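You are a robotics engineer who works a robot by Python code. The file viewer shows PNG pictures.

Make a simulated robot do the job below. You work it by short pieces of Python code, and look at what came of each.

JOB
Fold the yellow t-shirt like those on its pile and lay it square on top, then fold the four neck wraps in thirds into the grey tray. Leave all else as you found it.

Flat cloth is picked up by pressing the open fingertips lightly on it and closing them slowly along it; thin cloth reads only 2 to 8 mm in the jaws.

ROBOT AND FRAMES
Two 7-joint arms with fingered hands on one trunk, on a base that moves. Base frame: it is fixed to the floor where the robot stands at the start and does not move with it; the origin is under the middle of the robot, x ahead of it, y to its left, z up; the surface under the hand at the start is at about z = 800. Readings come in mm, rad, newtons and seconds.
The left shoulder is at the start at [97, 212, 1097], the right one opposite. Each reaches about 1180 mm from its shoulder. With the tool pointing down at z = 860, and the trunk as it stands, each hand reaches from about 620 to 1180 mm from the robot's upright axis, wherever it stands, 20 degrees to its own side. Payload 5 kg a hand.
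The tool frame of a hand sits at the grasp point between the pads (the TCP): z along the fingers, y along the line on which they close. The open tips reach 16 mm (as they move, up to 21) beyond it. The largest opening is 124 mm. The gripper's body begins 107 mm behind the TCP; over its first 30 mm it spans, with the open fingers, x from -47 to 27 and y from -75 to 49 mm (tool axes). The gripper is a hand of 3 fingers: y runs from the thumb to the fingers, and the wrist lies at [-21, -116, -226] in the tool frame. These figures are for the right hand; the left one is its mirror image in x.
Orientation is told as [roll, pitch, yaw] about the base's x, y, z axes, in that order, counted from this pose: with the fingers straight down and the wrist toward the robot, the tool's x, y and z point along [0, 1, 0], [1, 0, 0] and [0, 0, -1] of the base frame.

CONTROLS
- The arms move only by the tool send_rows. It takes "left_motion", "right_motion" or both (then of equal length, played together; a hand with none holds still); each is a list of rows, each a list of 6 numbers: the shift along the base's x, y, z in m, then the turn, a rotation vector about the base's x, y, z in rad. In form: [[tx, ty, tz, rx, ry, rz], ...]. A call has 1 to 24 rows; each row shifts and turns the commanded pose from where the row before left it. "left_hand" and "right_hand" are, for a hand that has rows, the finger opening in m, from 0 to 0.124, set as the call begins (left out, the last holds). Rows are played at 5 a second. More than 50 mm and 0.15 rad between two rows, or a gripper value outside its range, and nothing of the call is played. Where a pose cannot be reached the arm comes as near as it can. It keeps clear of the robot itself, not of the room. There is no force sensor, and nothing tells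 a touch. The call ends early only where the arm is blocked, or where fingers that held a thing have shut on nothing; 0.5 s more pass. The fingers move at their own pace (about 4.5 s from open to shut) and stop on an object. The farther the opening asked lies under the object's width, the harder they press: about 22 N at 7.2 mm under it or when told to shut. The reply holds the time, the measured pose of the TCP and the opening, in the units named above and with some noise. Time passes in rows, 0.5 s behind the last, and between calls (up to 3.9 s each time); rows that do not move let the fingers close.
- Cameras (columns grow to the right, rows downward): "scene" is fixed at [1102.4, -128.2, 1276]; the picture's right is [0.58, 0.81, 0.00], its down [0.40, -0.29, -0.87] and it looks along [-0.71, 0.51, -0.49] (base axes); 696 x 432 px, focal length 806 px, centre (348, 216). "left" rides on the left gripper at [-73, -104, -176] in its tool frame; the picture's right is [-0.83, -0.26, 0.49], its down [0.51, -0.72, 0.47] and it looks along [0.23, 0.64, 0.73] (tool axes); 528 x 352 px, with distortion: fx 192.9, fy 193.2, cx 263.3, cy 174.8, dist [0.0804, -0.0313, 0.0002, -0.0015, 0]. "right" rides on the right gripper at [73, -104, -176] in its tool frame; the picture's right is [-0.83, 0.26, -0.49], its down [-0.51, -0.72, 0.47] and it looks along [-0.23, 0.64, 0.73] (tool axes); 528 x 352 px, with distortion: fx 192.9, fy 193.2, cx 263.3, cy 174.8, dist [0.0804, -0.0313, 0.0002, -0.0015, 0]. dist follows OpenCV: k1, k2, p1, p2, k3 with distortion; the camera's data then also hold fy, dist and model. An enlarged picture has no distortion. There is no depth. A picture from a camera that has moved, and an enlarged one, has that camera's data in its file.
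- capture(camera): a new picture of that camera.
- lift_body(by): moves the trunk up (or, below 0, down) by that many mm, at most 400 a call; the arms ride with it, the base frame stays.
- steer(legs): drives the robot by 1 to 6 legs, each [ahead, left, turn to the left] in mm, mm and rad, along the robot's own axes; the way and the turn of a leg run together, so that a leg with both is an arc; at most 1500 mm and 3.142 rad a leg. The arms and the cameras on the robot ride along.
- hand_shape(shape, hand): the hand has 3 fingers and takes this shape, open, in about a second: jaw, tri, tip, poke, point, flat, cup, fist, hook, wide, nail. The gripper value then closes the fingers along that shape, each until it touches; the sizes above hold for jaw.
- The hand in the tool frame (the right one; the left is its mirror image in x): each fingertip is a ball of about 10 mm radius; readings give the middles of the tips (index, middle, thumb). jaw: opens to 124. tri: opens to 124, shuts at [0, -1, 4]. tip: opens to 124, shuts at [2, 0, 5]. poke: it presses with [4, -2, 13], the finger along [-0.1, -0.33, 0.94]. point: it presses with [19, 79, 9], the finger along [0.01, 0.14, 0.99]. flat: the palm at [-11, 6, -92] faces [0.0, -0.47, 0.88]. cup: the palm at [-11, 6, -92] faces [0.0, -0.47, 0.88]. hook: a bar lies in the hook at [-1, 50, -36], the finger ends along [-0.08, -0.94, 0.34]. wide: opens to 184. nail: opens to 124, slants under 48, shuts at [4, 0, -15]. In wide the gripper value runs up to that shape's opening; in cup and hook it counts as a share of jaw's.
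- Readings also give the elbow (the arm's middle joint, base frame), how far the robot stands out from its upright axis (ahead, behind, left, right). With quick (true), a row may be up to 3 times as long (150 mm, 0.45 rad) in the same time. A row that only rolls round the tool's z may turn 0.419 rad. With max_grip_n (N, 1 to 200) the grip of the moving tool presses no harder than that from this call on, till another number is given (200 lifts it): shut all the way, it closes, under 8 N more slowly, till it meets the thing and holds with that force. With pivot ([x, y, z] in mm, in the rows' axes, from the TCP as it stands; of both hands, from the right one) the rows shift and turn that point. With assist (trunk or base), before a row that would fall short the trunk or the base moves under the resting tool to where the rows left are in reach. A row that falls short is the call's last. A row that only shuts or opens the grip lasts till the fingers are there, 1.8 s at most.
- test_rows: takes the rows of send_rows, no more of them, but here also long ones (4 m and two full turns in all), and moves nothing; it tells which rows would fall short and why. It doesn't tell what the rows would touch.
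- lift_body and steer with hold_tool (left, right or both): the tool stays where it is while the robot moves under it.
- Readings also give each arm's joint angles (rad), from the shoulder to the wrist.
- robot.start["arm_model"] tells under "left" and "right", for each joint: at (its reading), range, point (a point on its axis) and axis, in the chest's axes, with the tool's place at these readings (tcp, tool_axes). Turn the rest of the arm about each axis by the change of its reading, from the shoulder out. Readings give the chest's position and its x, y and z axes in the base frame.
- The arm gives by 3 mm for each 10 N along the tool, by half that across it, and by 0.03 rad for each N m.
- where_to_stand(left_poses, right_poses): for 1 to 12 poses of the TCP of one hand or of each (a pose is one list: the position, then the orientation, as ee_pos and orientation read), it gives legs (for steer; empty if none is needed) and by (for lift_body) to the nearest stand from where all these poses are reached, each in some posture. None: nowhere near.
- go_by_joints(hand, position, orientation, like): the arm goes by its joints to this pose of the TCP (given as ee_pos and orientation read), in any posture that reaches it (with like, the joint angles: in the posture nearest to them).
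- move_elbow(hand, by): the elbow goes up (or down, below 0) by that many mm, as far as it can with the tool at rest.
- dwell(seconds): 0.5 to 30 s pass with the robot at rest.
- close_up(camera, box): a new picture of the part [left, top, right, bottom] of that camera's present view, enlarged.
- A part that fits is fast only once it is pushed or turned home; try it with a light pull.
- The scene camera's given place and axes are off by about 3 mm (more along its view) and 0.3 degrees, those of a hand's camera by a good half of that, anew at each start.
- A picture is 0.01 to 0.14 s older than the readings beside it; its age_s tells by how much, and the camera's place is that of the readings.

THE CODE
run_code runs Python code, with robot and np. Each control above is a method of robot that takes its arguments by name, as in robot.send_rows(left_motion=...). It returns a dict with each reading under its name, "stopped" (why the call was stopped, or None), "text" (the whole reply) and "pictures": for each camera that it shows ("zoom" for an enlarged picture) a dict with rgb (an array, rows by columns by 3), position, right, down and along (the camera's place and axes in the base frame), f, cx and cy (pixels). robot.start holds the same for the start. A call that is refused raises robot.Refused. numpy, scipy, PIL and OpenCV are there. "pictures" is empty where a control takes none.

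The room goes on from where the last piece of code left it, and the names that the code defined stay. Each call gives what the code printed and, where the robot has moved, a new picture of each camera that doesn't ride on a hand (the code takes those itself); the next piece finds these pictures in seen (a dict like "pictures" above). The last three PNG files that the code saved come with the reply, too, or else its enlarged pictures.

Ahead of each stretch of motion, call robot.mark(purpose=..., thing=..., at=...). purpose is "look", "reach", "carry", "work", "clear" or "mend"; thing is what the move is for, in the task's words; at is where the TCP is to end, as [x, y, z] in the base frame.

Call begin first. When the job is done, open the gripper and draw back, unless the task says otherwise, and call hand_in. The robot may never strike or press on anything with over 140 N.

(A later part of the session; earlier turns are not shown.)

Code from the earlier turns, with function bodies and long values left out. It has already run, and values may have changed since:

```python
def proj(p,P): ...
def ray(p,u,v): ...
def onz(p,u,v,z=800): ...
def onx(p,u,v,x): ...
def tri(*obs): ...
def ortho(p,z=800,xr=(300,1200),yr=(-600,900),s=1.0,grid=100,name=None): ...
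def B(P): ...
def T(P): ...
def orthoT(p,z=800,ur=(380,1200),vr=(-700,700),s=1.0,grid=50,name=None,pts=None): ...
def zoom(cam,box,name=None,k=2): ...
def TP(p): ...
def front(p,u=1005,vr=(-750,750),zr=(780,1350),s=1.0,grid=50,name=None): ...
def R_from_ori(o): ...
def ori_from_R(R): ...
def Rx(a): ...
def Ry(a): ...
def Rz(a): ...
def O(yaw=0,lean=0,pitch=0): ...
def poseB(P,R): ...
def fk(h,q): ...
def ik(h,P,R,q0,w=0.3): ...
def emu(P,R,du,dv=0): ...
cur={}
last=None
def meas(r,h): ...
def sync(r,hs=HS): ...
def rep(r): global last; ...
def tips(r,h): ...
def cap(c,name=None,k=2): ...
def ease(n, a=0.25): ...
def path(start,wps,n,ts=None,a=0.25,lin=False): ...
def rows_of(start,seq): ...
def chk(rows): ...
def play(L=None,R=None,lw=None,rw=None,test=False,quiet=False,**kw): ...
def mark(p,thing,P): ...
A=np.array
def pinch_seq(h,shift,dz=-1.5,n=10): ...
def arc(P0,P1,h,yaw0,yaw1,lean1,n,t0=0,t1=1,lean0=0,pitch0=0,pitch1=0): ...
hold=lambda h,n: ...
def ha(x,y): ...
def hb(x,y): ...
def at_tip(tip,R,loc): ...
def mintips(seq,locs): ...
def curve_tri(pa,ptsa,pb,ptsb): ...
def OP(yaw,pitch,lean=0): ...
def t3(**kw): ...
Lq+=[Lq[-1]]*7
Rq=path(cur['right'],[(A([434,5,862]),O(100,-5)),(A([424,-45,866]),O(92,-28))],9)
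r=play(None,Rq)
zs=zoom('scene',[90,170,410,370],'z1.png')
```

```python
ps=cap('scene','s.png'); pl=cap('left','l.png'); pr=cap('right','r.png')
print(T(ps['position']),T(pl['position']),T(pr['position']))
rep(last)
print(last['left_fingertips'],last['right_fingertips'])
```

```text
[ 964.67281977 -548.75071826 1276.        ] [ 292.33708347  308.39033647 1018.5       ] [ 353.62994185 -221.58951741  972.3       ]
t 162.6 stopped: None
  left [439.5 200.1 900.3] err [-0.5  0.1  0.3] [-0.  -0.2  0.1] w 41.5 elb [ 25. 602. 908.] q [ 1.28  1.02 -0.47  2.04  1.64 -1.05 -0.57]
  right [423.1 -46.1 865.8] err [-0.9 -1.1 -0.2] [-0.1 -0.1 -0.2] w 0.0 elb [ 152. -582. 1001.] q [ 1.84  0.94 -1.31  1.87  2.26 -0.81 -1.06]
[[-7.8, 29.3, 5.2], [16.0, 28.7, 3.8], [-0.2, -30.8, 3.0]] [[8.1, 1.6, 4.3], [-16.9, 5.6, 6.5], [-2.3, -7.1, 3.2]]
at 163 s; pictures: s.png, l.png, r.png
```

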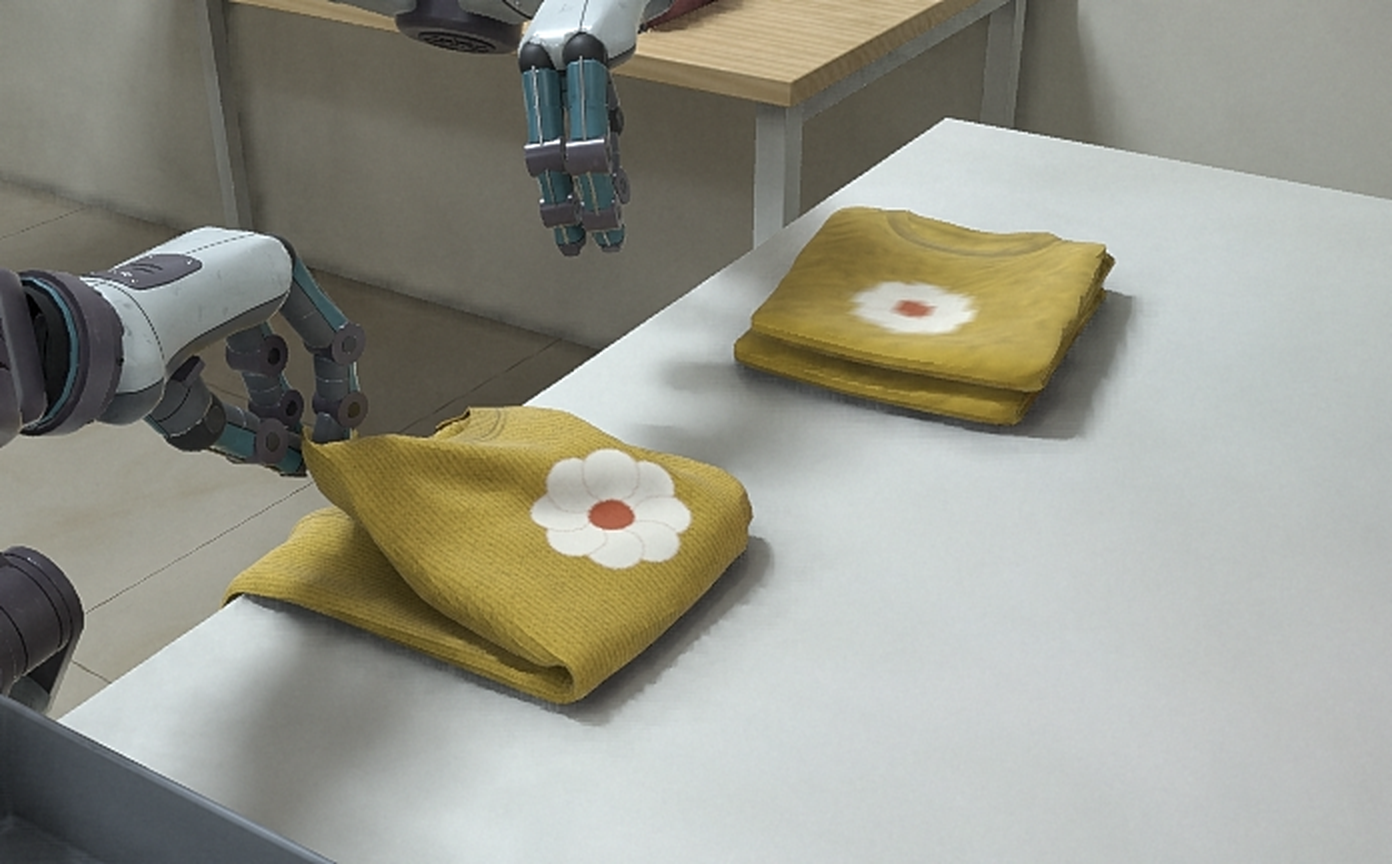

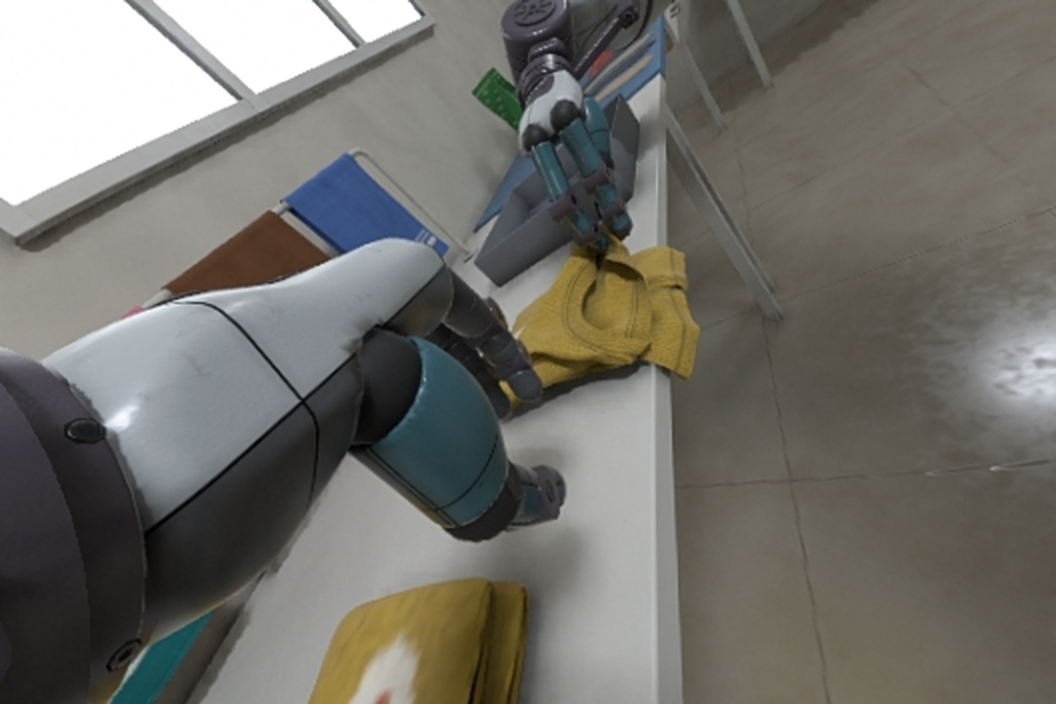

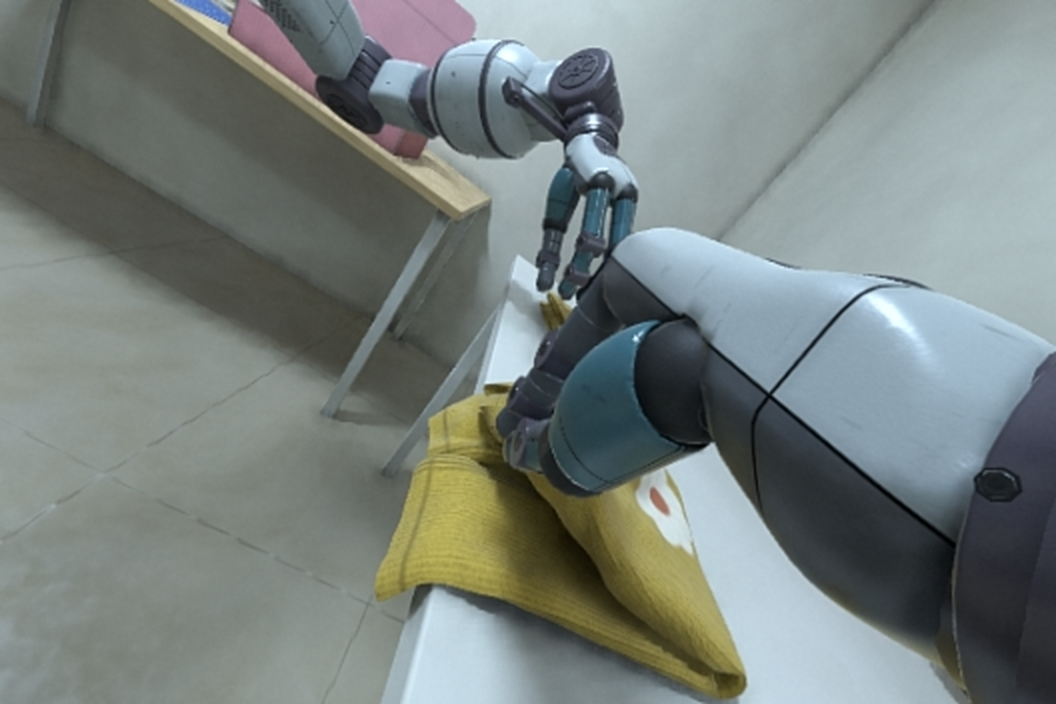

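```python
zl=zoom('left',[240,105,375,215],'zl.png'); zs=zoom('scene',[130,180,400,360],'zs.png'); zr=zoom('right',[170,170,390,352],'zr.png')
```

```text
at 163 s; pictures: zl.png, zs.png, zr.png
```

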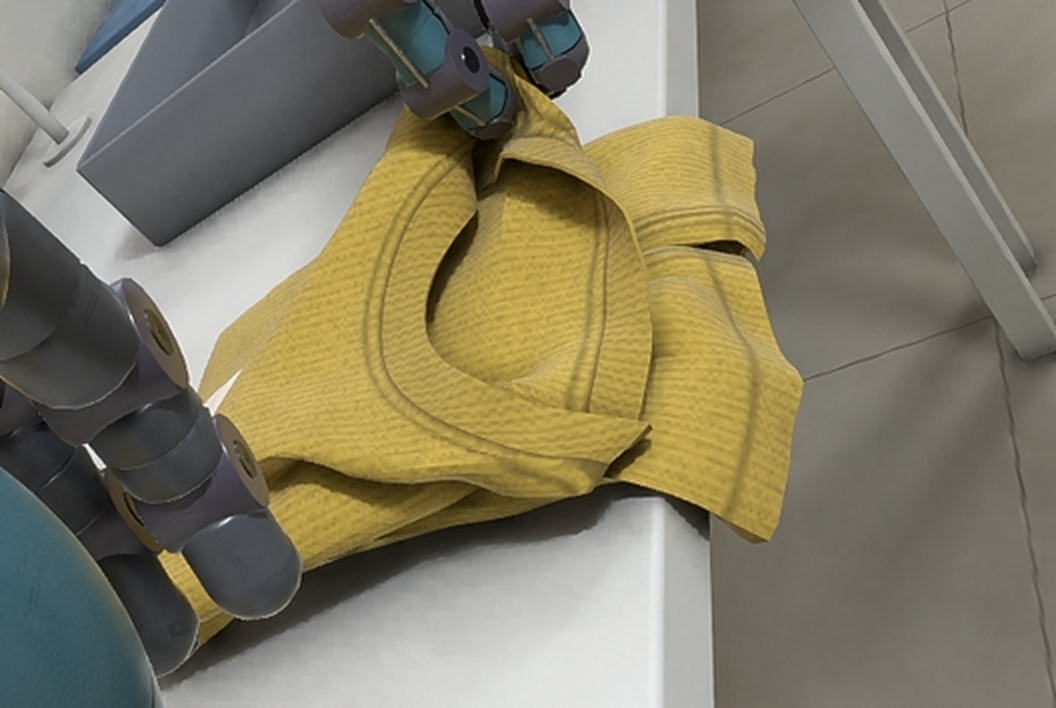

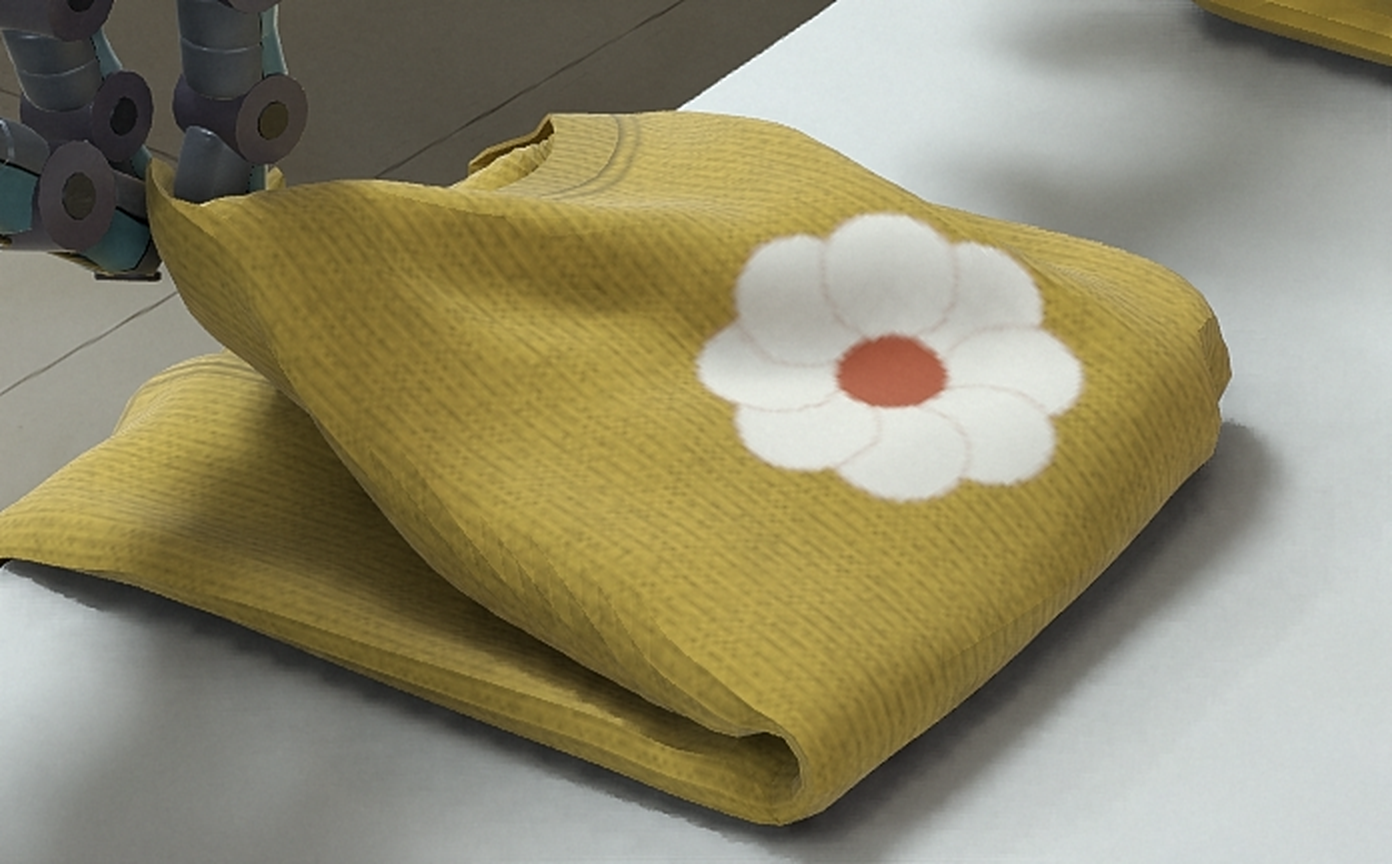

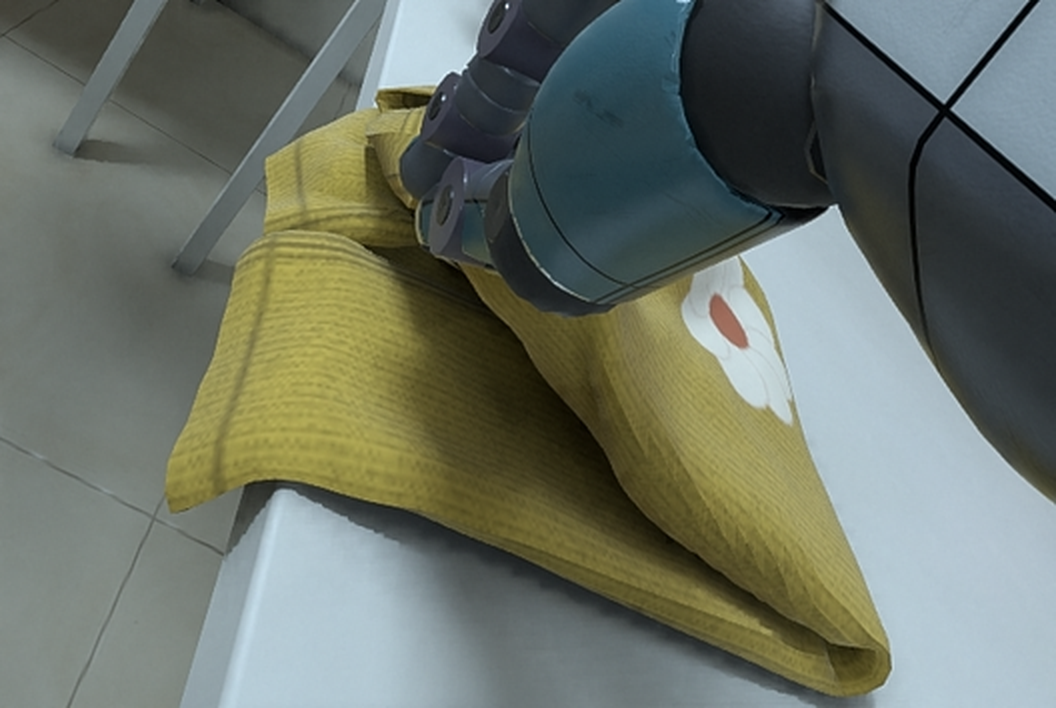

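```python
print('collar tip', t3(zl=(650,428),zs=(552,115)), t3(zl=(650,428),zr=(378,92)), t3(zs=(552,115),zr=(378,92)))
print('print centre', t3(zs=(891,372),zr=(728,320)))
print('fold right bottom', t3(zs=(790,822),zr=(875,692)))
print('fold right top', t3(zs=(770,732),zr=(865,645)))
print('hem right', t3(zl=(752,140),zr=(172,510)))
print('hem left', t3(zl=(770,541),zr=(266,157)))
print('hem mid', t3(zl=(765,245),zr=(240,262)))
for name,pt in dict(corner=(590,490),edge1=(520,497),edge2=(440,483),edge3=(350,475),edge4=(270,460)).items():
    print(name,[np.round(T(onz(zl,pt[0]/2,pt[1]/2,z))) for z in (815,825,835,845)])
for name,pt in dict(a=(680,112),b=(790,128),c=(930,205),d=(1100,240),e=(1200,290)).items():
    print(name,[np.round(T(onz(zs,pt[0]/2,pt[1]/2,z))) for z in (815,825,835,845)])
```

```text
collar tip (array([414.,  87., 822.]), [7.3, 7.3]) (array([413.,  72., 814.]), [0.8, 0.8]) (array([415.,  94., 809.]), [7.3, 7.3])
print centre (array([570.,  17., 837.]), [0.3, 0.3])
fold right bottom (array([616., -85., 808.]), [2.2, 2.2])
fold right top (array([606., -78., 819.]), [0.2, 0.2])
hem right (array([399., -96., 775.]), [0.9, 0.9])
hem left (array([398.,  72., 760.]), [10.0, 10.0])
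hem mid (array([392., -21., 784.]), [1.2, 1.2])
corner [array([430.,  87., 815.]), array([423.,  98., 825.]), array([416., 109., 835.]), array([409., 120., 845.])]
edge1 [array([451.,  80., 815.]), array([444.,  91., 825.]), array([436., 102., 835.]), array([428., 114., 845.])]
edge2 [array([481.,  62., 815.]), array([471.,  74., 825.]), array([462.,  86., 835.]), array([453.,  98., 845.])]
edge3 [array([520.,  41., 815.]), array([509.,  54., 825.]), array([497.,  67., 835.]), array([486.,  80., 845.])]
edge4 [array([563.,  14., 815.]), array([550.,  28., 825.]), array([537.,  43., 835.]), array([523.,  57., 845.])]
a [array([439., 116., 815.]), array([451., 102., 825.]), array([462.,  88., 835.]), array([473.,  73., 845.])]
b [array([467., 124., 815.]), array([478., 109., 825.]), array([489.,  95., 835.]), array([500.,  80., 845.])]
c [array([517., 110., 815.]), array([527.,  96., 825.]), array([537.,  82., 835.]), array([547.,  67., 845.])]
d [array([560., 117., 815.]), array([569., 103., 825.]), array([578.,  88., 835.]), array([587.,  74., 845.])]
e [array([592., 110., 815.]), array([600.,  96., 825.]), array([608.,  81., 835.]), array([616.,  67., 845.])]
at 163 s; pictures: none, as the robot has not moved
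```

```python
RL=O(-90,40)
seq=path(cur['left'],[(A([444,150,858.]),O(-85,35,4)),(A([445,112,838.]),RL)],7)
play(seq,None,test=True)
mark('mend','yellow t-shirt: left shoulder',[445,112,838])
r=play(seq,None,lw=44)
print(np.round(tips(r,'left')))
pl=cap('left','l.png'); zl=zoom('left',[200,90,380,240],'zl.png'); zs=zoom('scene',[130,130,400,330],'zs.png')
```

```text
{'left': (np.float64(24.9), np.float64(0.107))}
every row is in reach
left fingertips at the last pose, as now bent (base frame): [[368.0, 250.0, 853.0], [390.0, 260.0, 854.0], [357.0, 297.0, 816.0]]
t 164.5 stopped: None
  left [444.  111.5 837.7] err [-1.  -0.5 -0.3] [0.1 0.2 0. ] w 44.4 elb [ 73. 506. 806.] q [ 1.21  0.71 -0.46  1.71  2.08 -1.24 -1.1 ]
  right [423.6 -45.8 866.2] err [-0.4 -0.8  0.2] [-0.1 -0.  -0.2] w 0.0 elb [ 152. -582. 1001.] q [ 1.85  0.93 -1.31  1.87  2.26 -0.81 -1.05]
[[436.  85. 853.]
 [460.  84. 854.]
 [444. 135. 814.]]
at 165 s; pictures: scene, l.png, zl.png, zs.png
```

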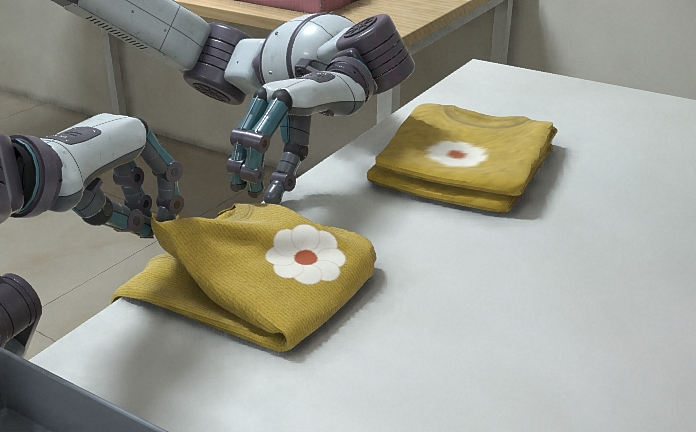

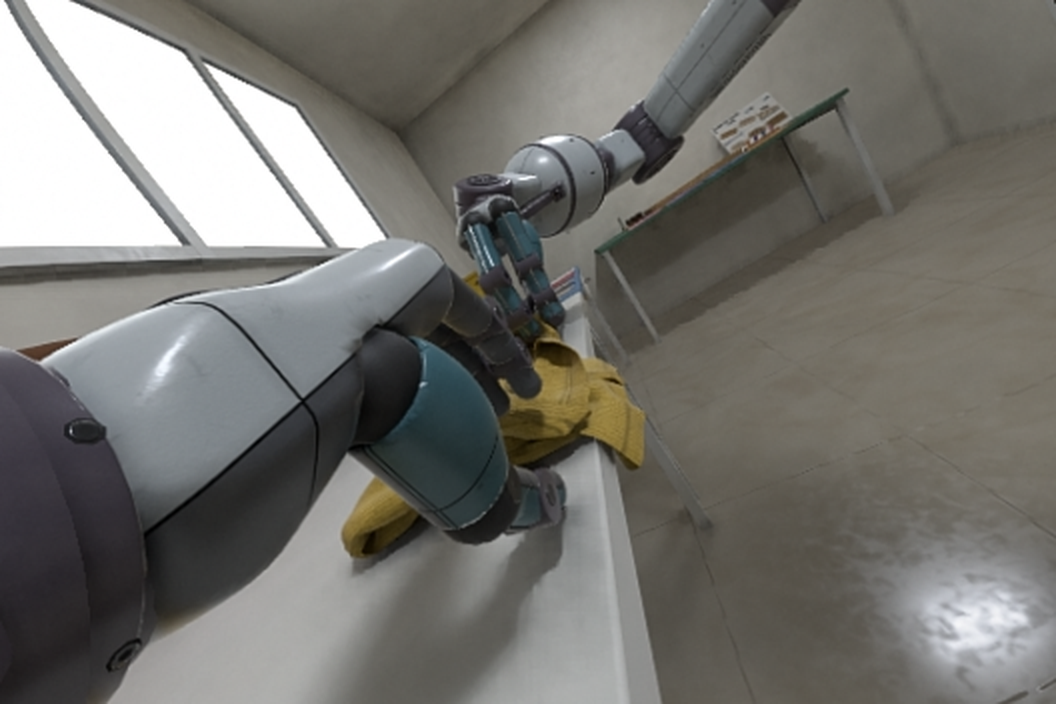

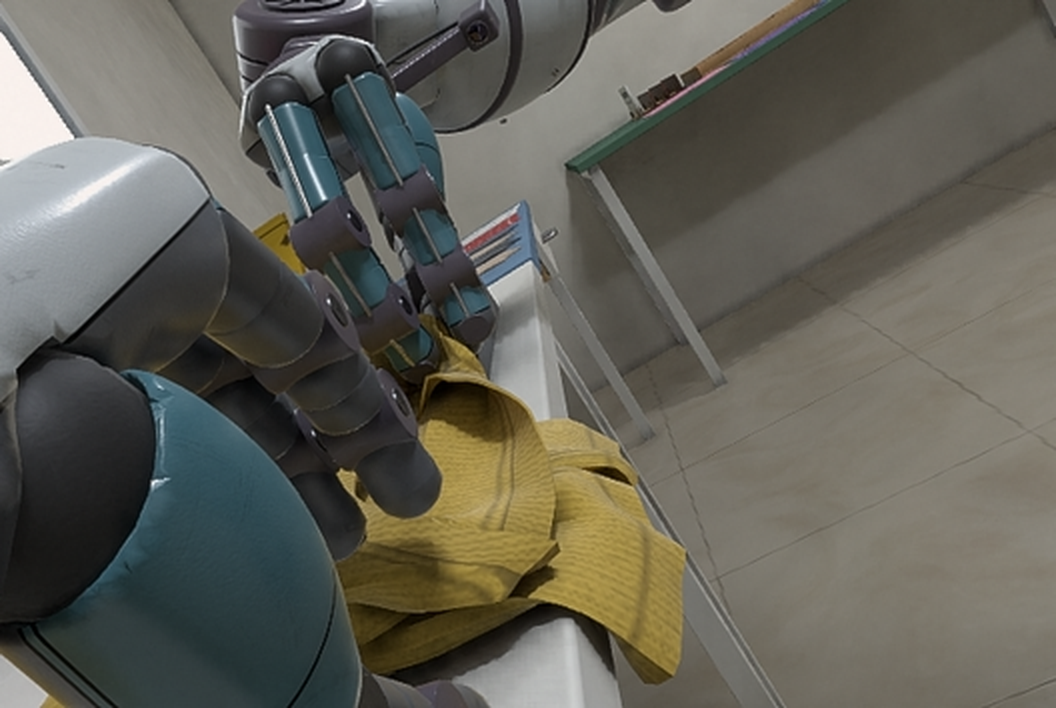

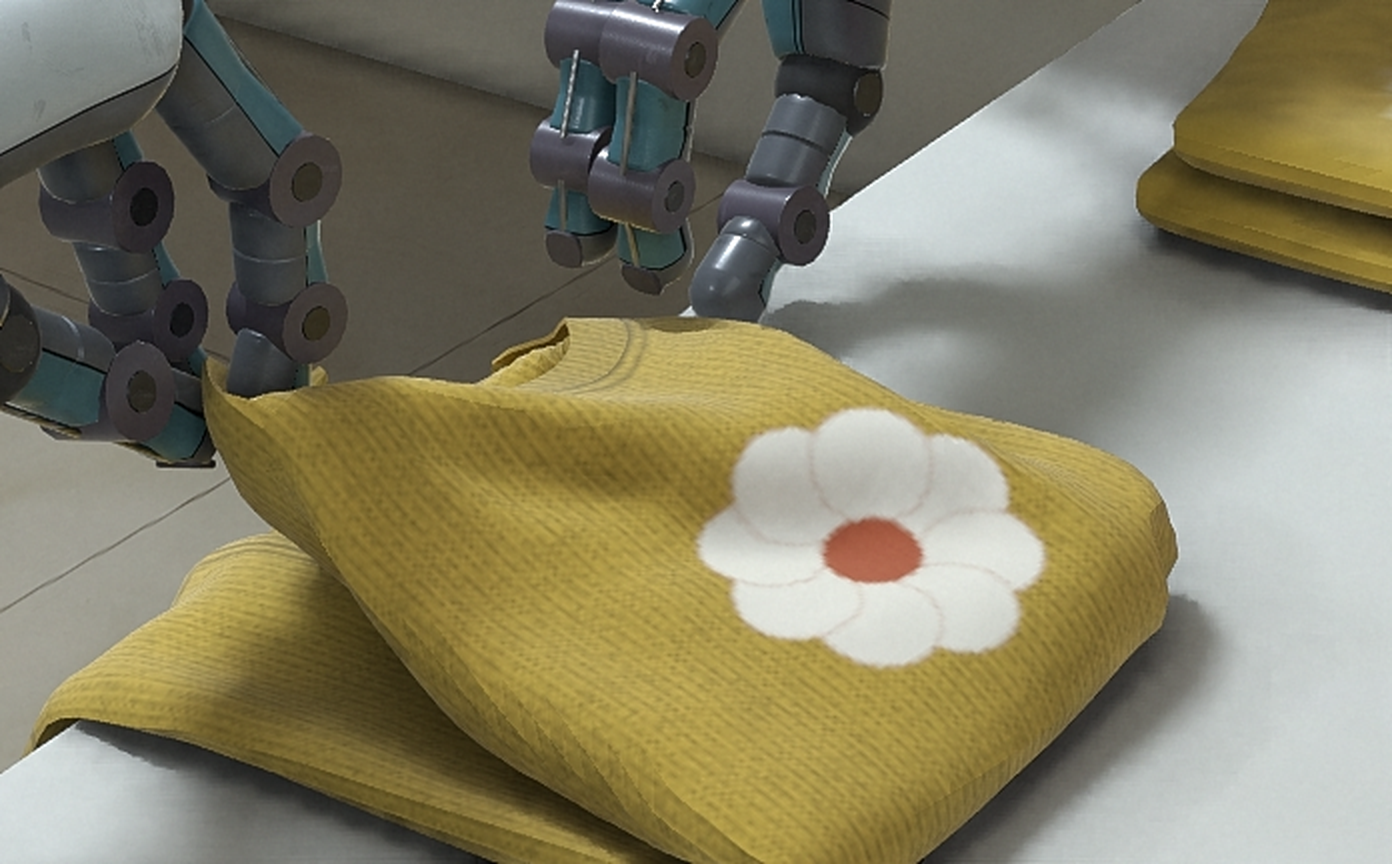

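```python
print('collar tip', t3(zl=(558,545),zs=(567,320)), t3(zl=(558,545),zr=(378,92)))
for name,pt in dict(tip=(558,545),corner=(510,595),edge1=(470,607),edge2=(420,612),edge3=(370,607),low1=(540,605),low2=(450,645),low3=(380,672)).items():
    print(name,[np.round(T(onz(zl,pt[0]/2,pt[1]/2,z))) for z in (805,815,825,835,845)])
zl2=zoom('left',[240,180,330,245],'zl2.png')
```

```text
collar tip (array([413.,  93., 820.]), [4.2, 4.2]) (array([413.,  72., 814.]), [0.8, 0.8])
tip [array([418.,  49., 805.]), array([413.,  75., 815.]), array([408., 100., 825.]), array([404., 126., 835.]), array([399., 151., 845.])]
corner [array([434.,  65., 805.]), array([428.,  89., 815.]), array([421., 113., 825.]), array([415., 137., 835.]), array([409., 161., 845.])]
edge1 [array([448.,  59., 805.]), array([440.,  84., 815.]), array([432., 108., 825.]), array([425., 133., 835.]), array([417., 157., 845.])]
edge2 [array([467.,  44., 805.]), array([457.,  70., 815.]), array([448.,  96., 825.]), array([438., 122., 835.]), array([429., 148., 845.])]
edge3 [array([491.,  18., 805.]), array([479.,  46., 815.]), array([467.,  75., 825.]), array([455., 104., 835.]), array([443., 132., 845.])]
low1 [array([425.,  81., 805.]), array([419., 103., 815.]), array([414., 125., 825.]), array([409., 148., 835.]), array([403., 170., 845.])]
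low2 [array([453.,  77., 805.]), array([445.,  99., 815.]), array([437., 122., 825.]), array([429., 145., 835.]), array([420., 168., 845.])]
low3 [array([477.,  71., 805.]), array([467.,  94., 815.]), array([456., 117., 825.]), array([446., 141., 835.]), array([435., 164., 845.])]
at 165 s; pictures: zl2.png
```

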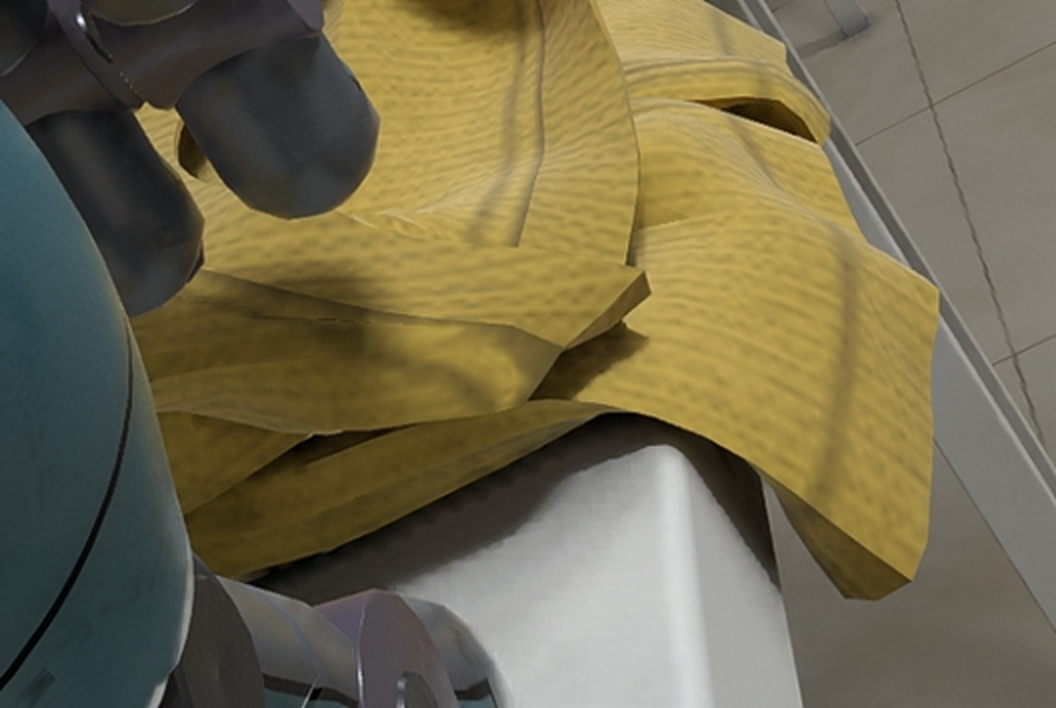

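```python
seq=path(cur['left'],[(A([446,88,843.]),O(-90,24)),(A([446,78,825.]),O(-90,10))],6)
play(seq,None,test=True)
mark('mend','yellow t-shirt: left shoulder',[446,78,825])
r=play(seq,None,lw=46,quiet=True)
print(np.round(tips(r,'left')))
r=play([cur['left']]*8,None,lw=0)
print(r['left_fingertips'],np.round(tips(r,'left')))
zl=zoom('left',[220,130,370,260],'zl.png'); zs=zoom('scene',[130,130,400,330],'zs.png')
```

```text
{'left': (np.float64(10.1), np.float64(0.107))}
every row is in reach
left fingertips at the last pose, as now bent (base frame): [[385.0, 214.0, 825.0], [407.0, 224.0, 826.0], [367.0, 275.0, 816.0]]
[[438.  46. 825.]
 [462.  46. 827.]
 [445. 111. 815.]]
t 170.6 stopped: None
  left [445.2  78.4 824.7] err [-0.8  0.4 -0.3] [-0.2  0.1  0.3] w 0.0 elb [146. 498. 872.] q [ 1.49  0.7  -0.74  1.8   1.67 -1.36 -0.74]
  right [423.5 -45.8 866.1] err [-0.5 -0.8  0.1] [-0.1 -0.  -0.2] w 0.0 elb [ 152. -581. 1000.] q [ 1.84  0.93 -1.31  1.87  2.26 -0.81 -1.05]
[[-3.8, 4.9, 4.9], [15.7, 0.1, 4.0], [3.1, -7.2, 3.7]] [[441.  73. 821.]
 [461.  78. 821.]
 [448.  85. 820.]]
at 171 s; pictures: scene, zl.png, zs.png
```

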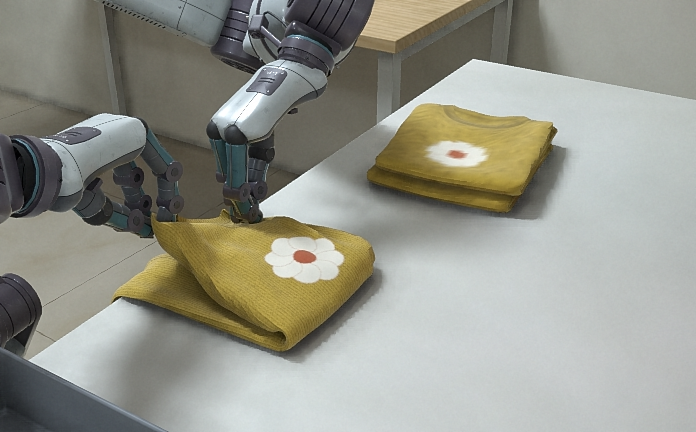

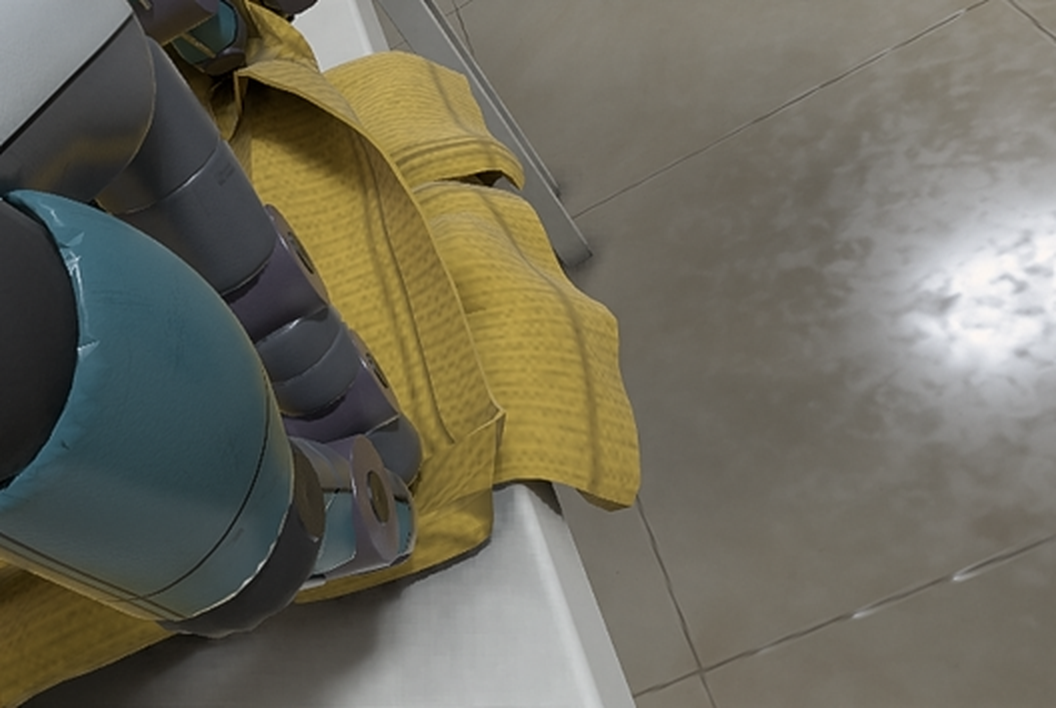

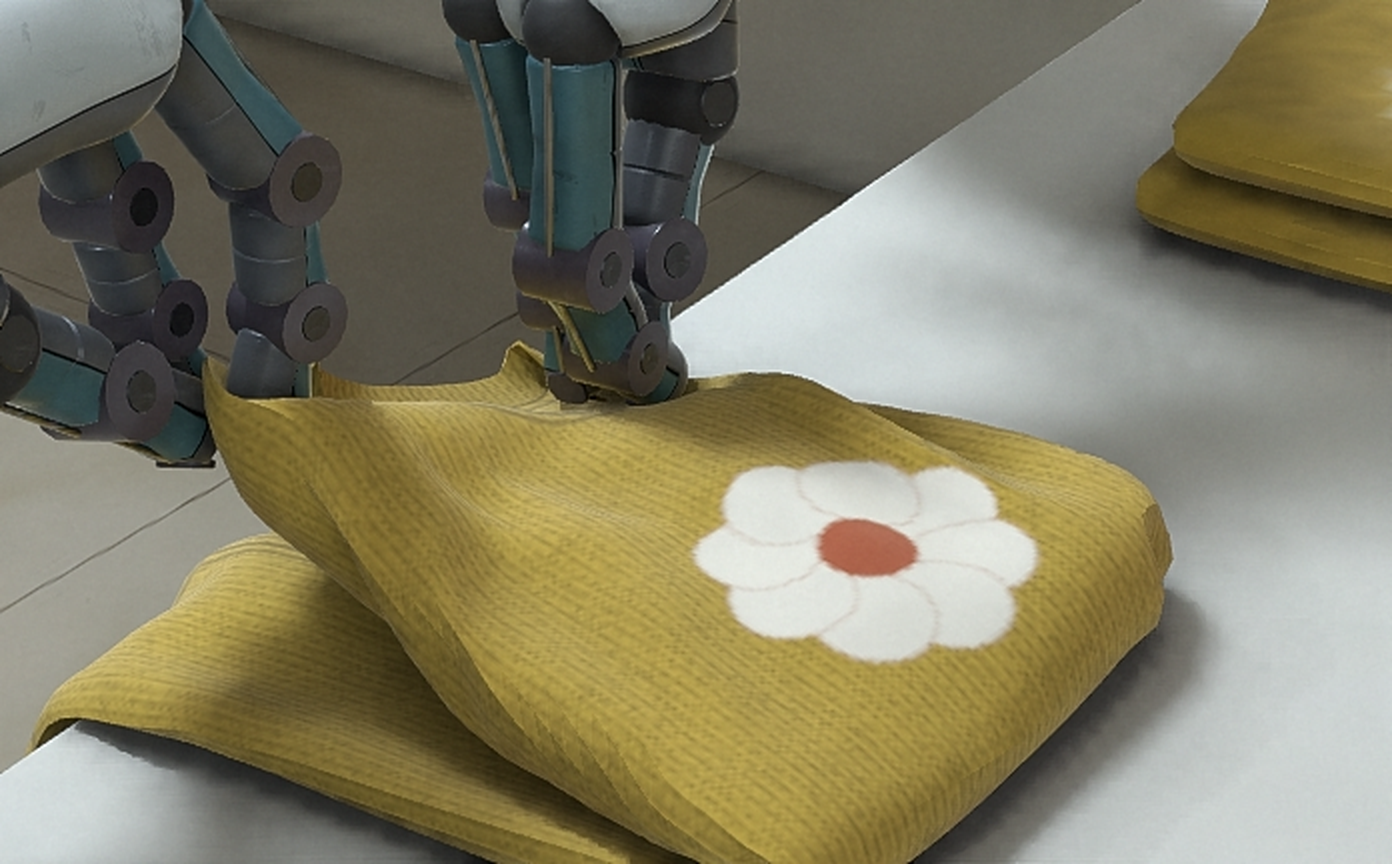

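```python
zs2=zoom('scene',[205,180,300,240],'zs2.png'); zr=zoom('right',[215,165,305,230],'zr.png'); zl2=zoom('left',[255,195,315,245],'zl2.png')
```

```text
at 171 s; pictures: zs2.png, zr.png, zl2.png
```

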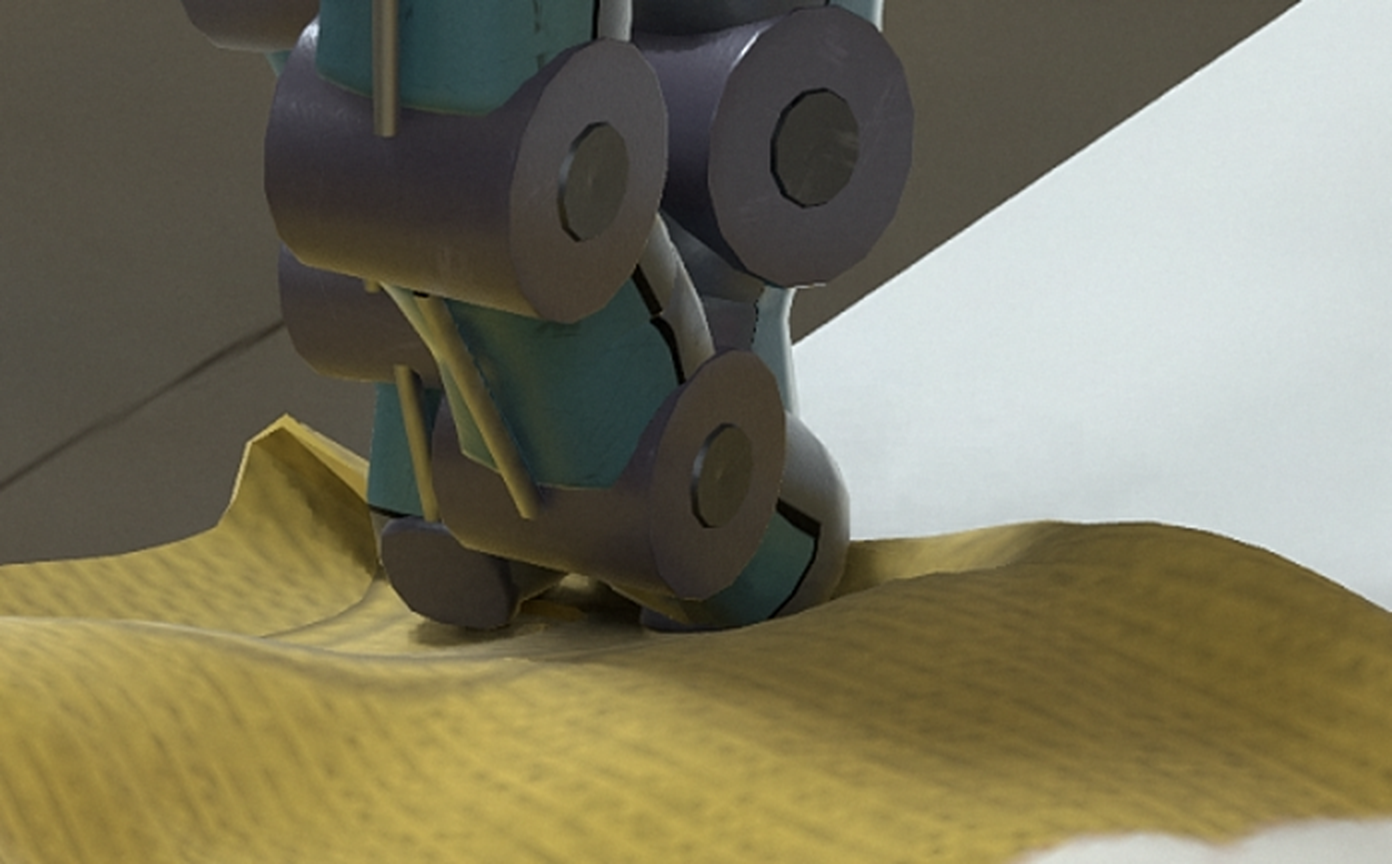

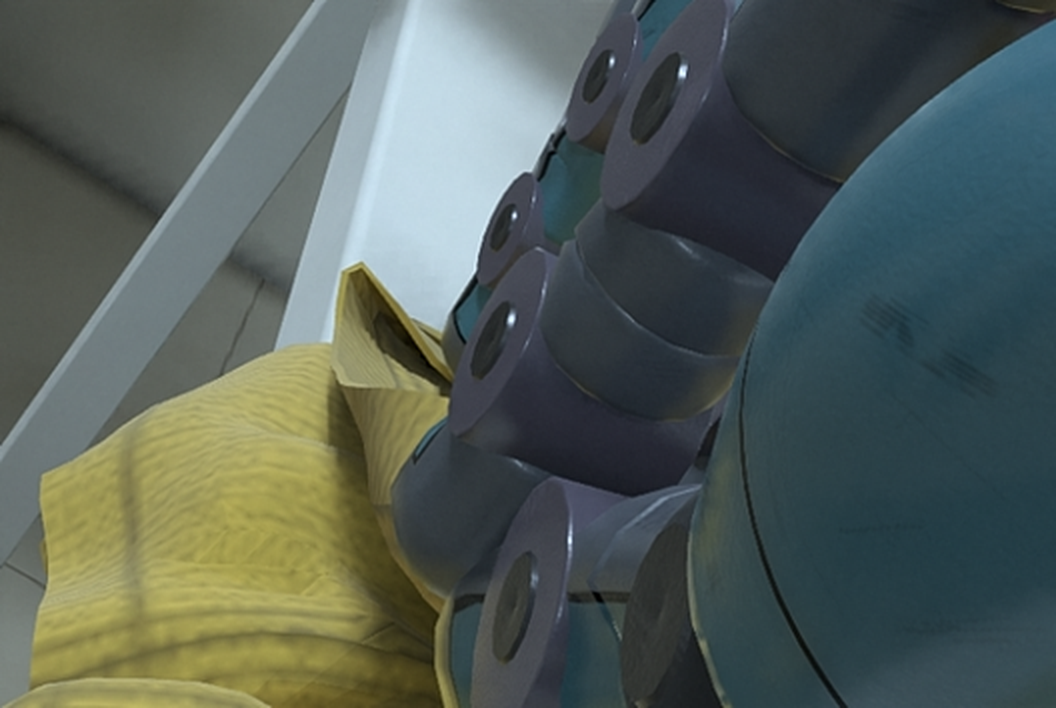

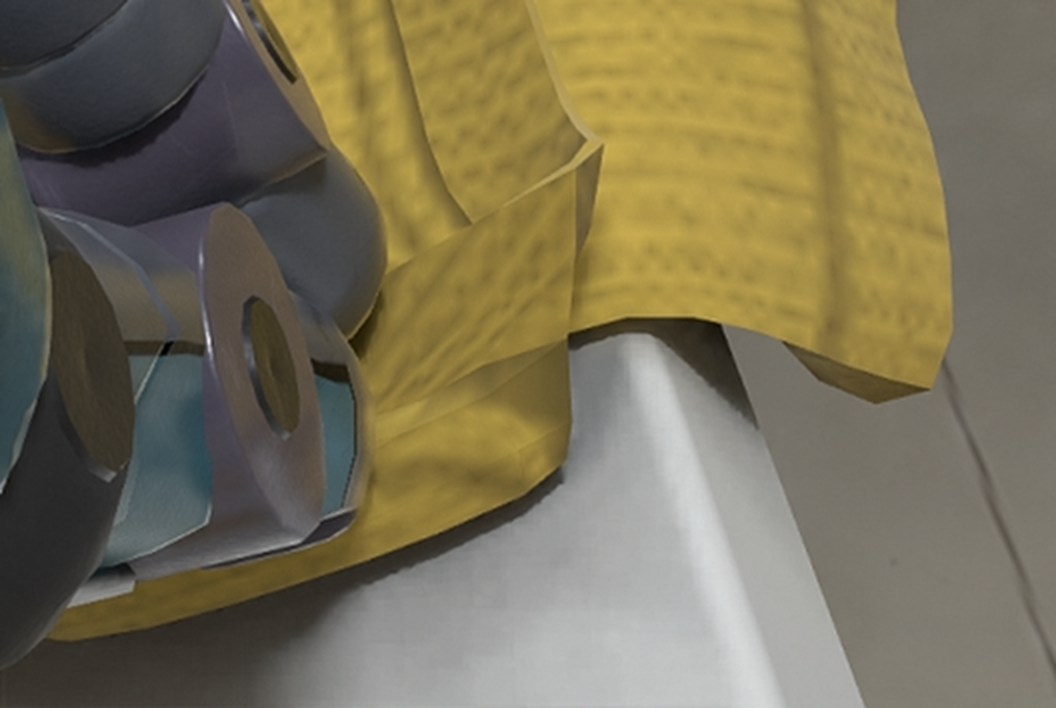

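```python
sL=path(cur['left'],[(A([428,64,825.]),O(-90,10))],7)
sR=path(cur['right'],[(A([404,-68,846.]),O(90,-42))],7)
play(sL,sR,test=True)
mark('mend','yellow t-shirt: spread the upper half',[404,-68,846])
r=play(sL,sR)
zl=zoom('left',[220,130,370,260],'zl.png'); zs=zoom('scene',[100,150,400,360],'zs.png'); zr=zoom('right',[170,170,390,352],'zr.png')
```

```text
{'left': (np.float64(4.0), np.float64(0.0)), 'right': (np.float64(6.4), np.float64(0.043))}
every row is in reach
left fingertips at the last pose, as now bent (base frame): [[367.0, 220.0, 821.0], [383.0, 231.0, 821.0], [368.0, 233.0, 820.0]]
right fingertips at the last pose, as now bent (base frame): [[389.0, 96.0, 844.0], [411.0, 109.0, 846.0], [402.0, 92.0, 839.0]]
t 172.5 stopped: None
  left [427.4  64.5 825.4] err [-0.6  0.5  0.4] [-0.3  0.1  0.3] w 0.0 elb [143. 500. 871.] q [ 1.48  0.71 -0.76  1.86  1.66 -1.33 -0.7 ]
  right [403.8 -68.2 846.4] err [-0.2 -0.2  0.4] [ 0.1 -0.2 -0.3] w 0.0 elb [  97. -604.  944.] q [ 1.57  1.   -1.12  1.88  2.52 -0.77 -1.36]
at 173 s; pictures: scene, zl.png, zs.png, zr.png
```

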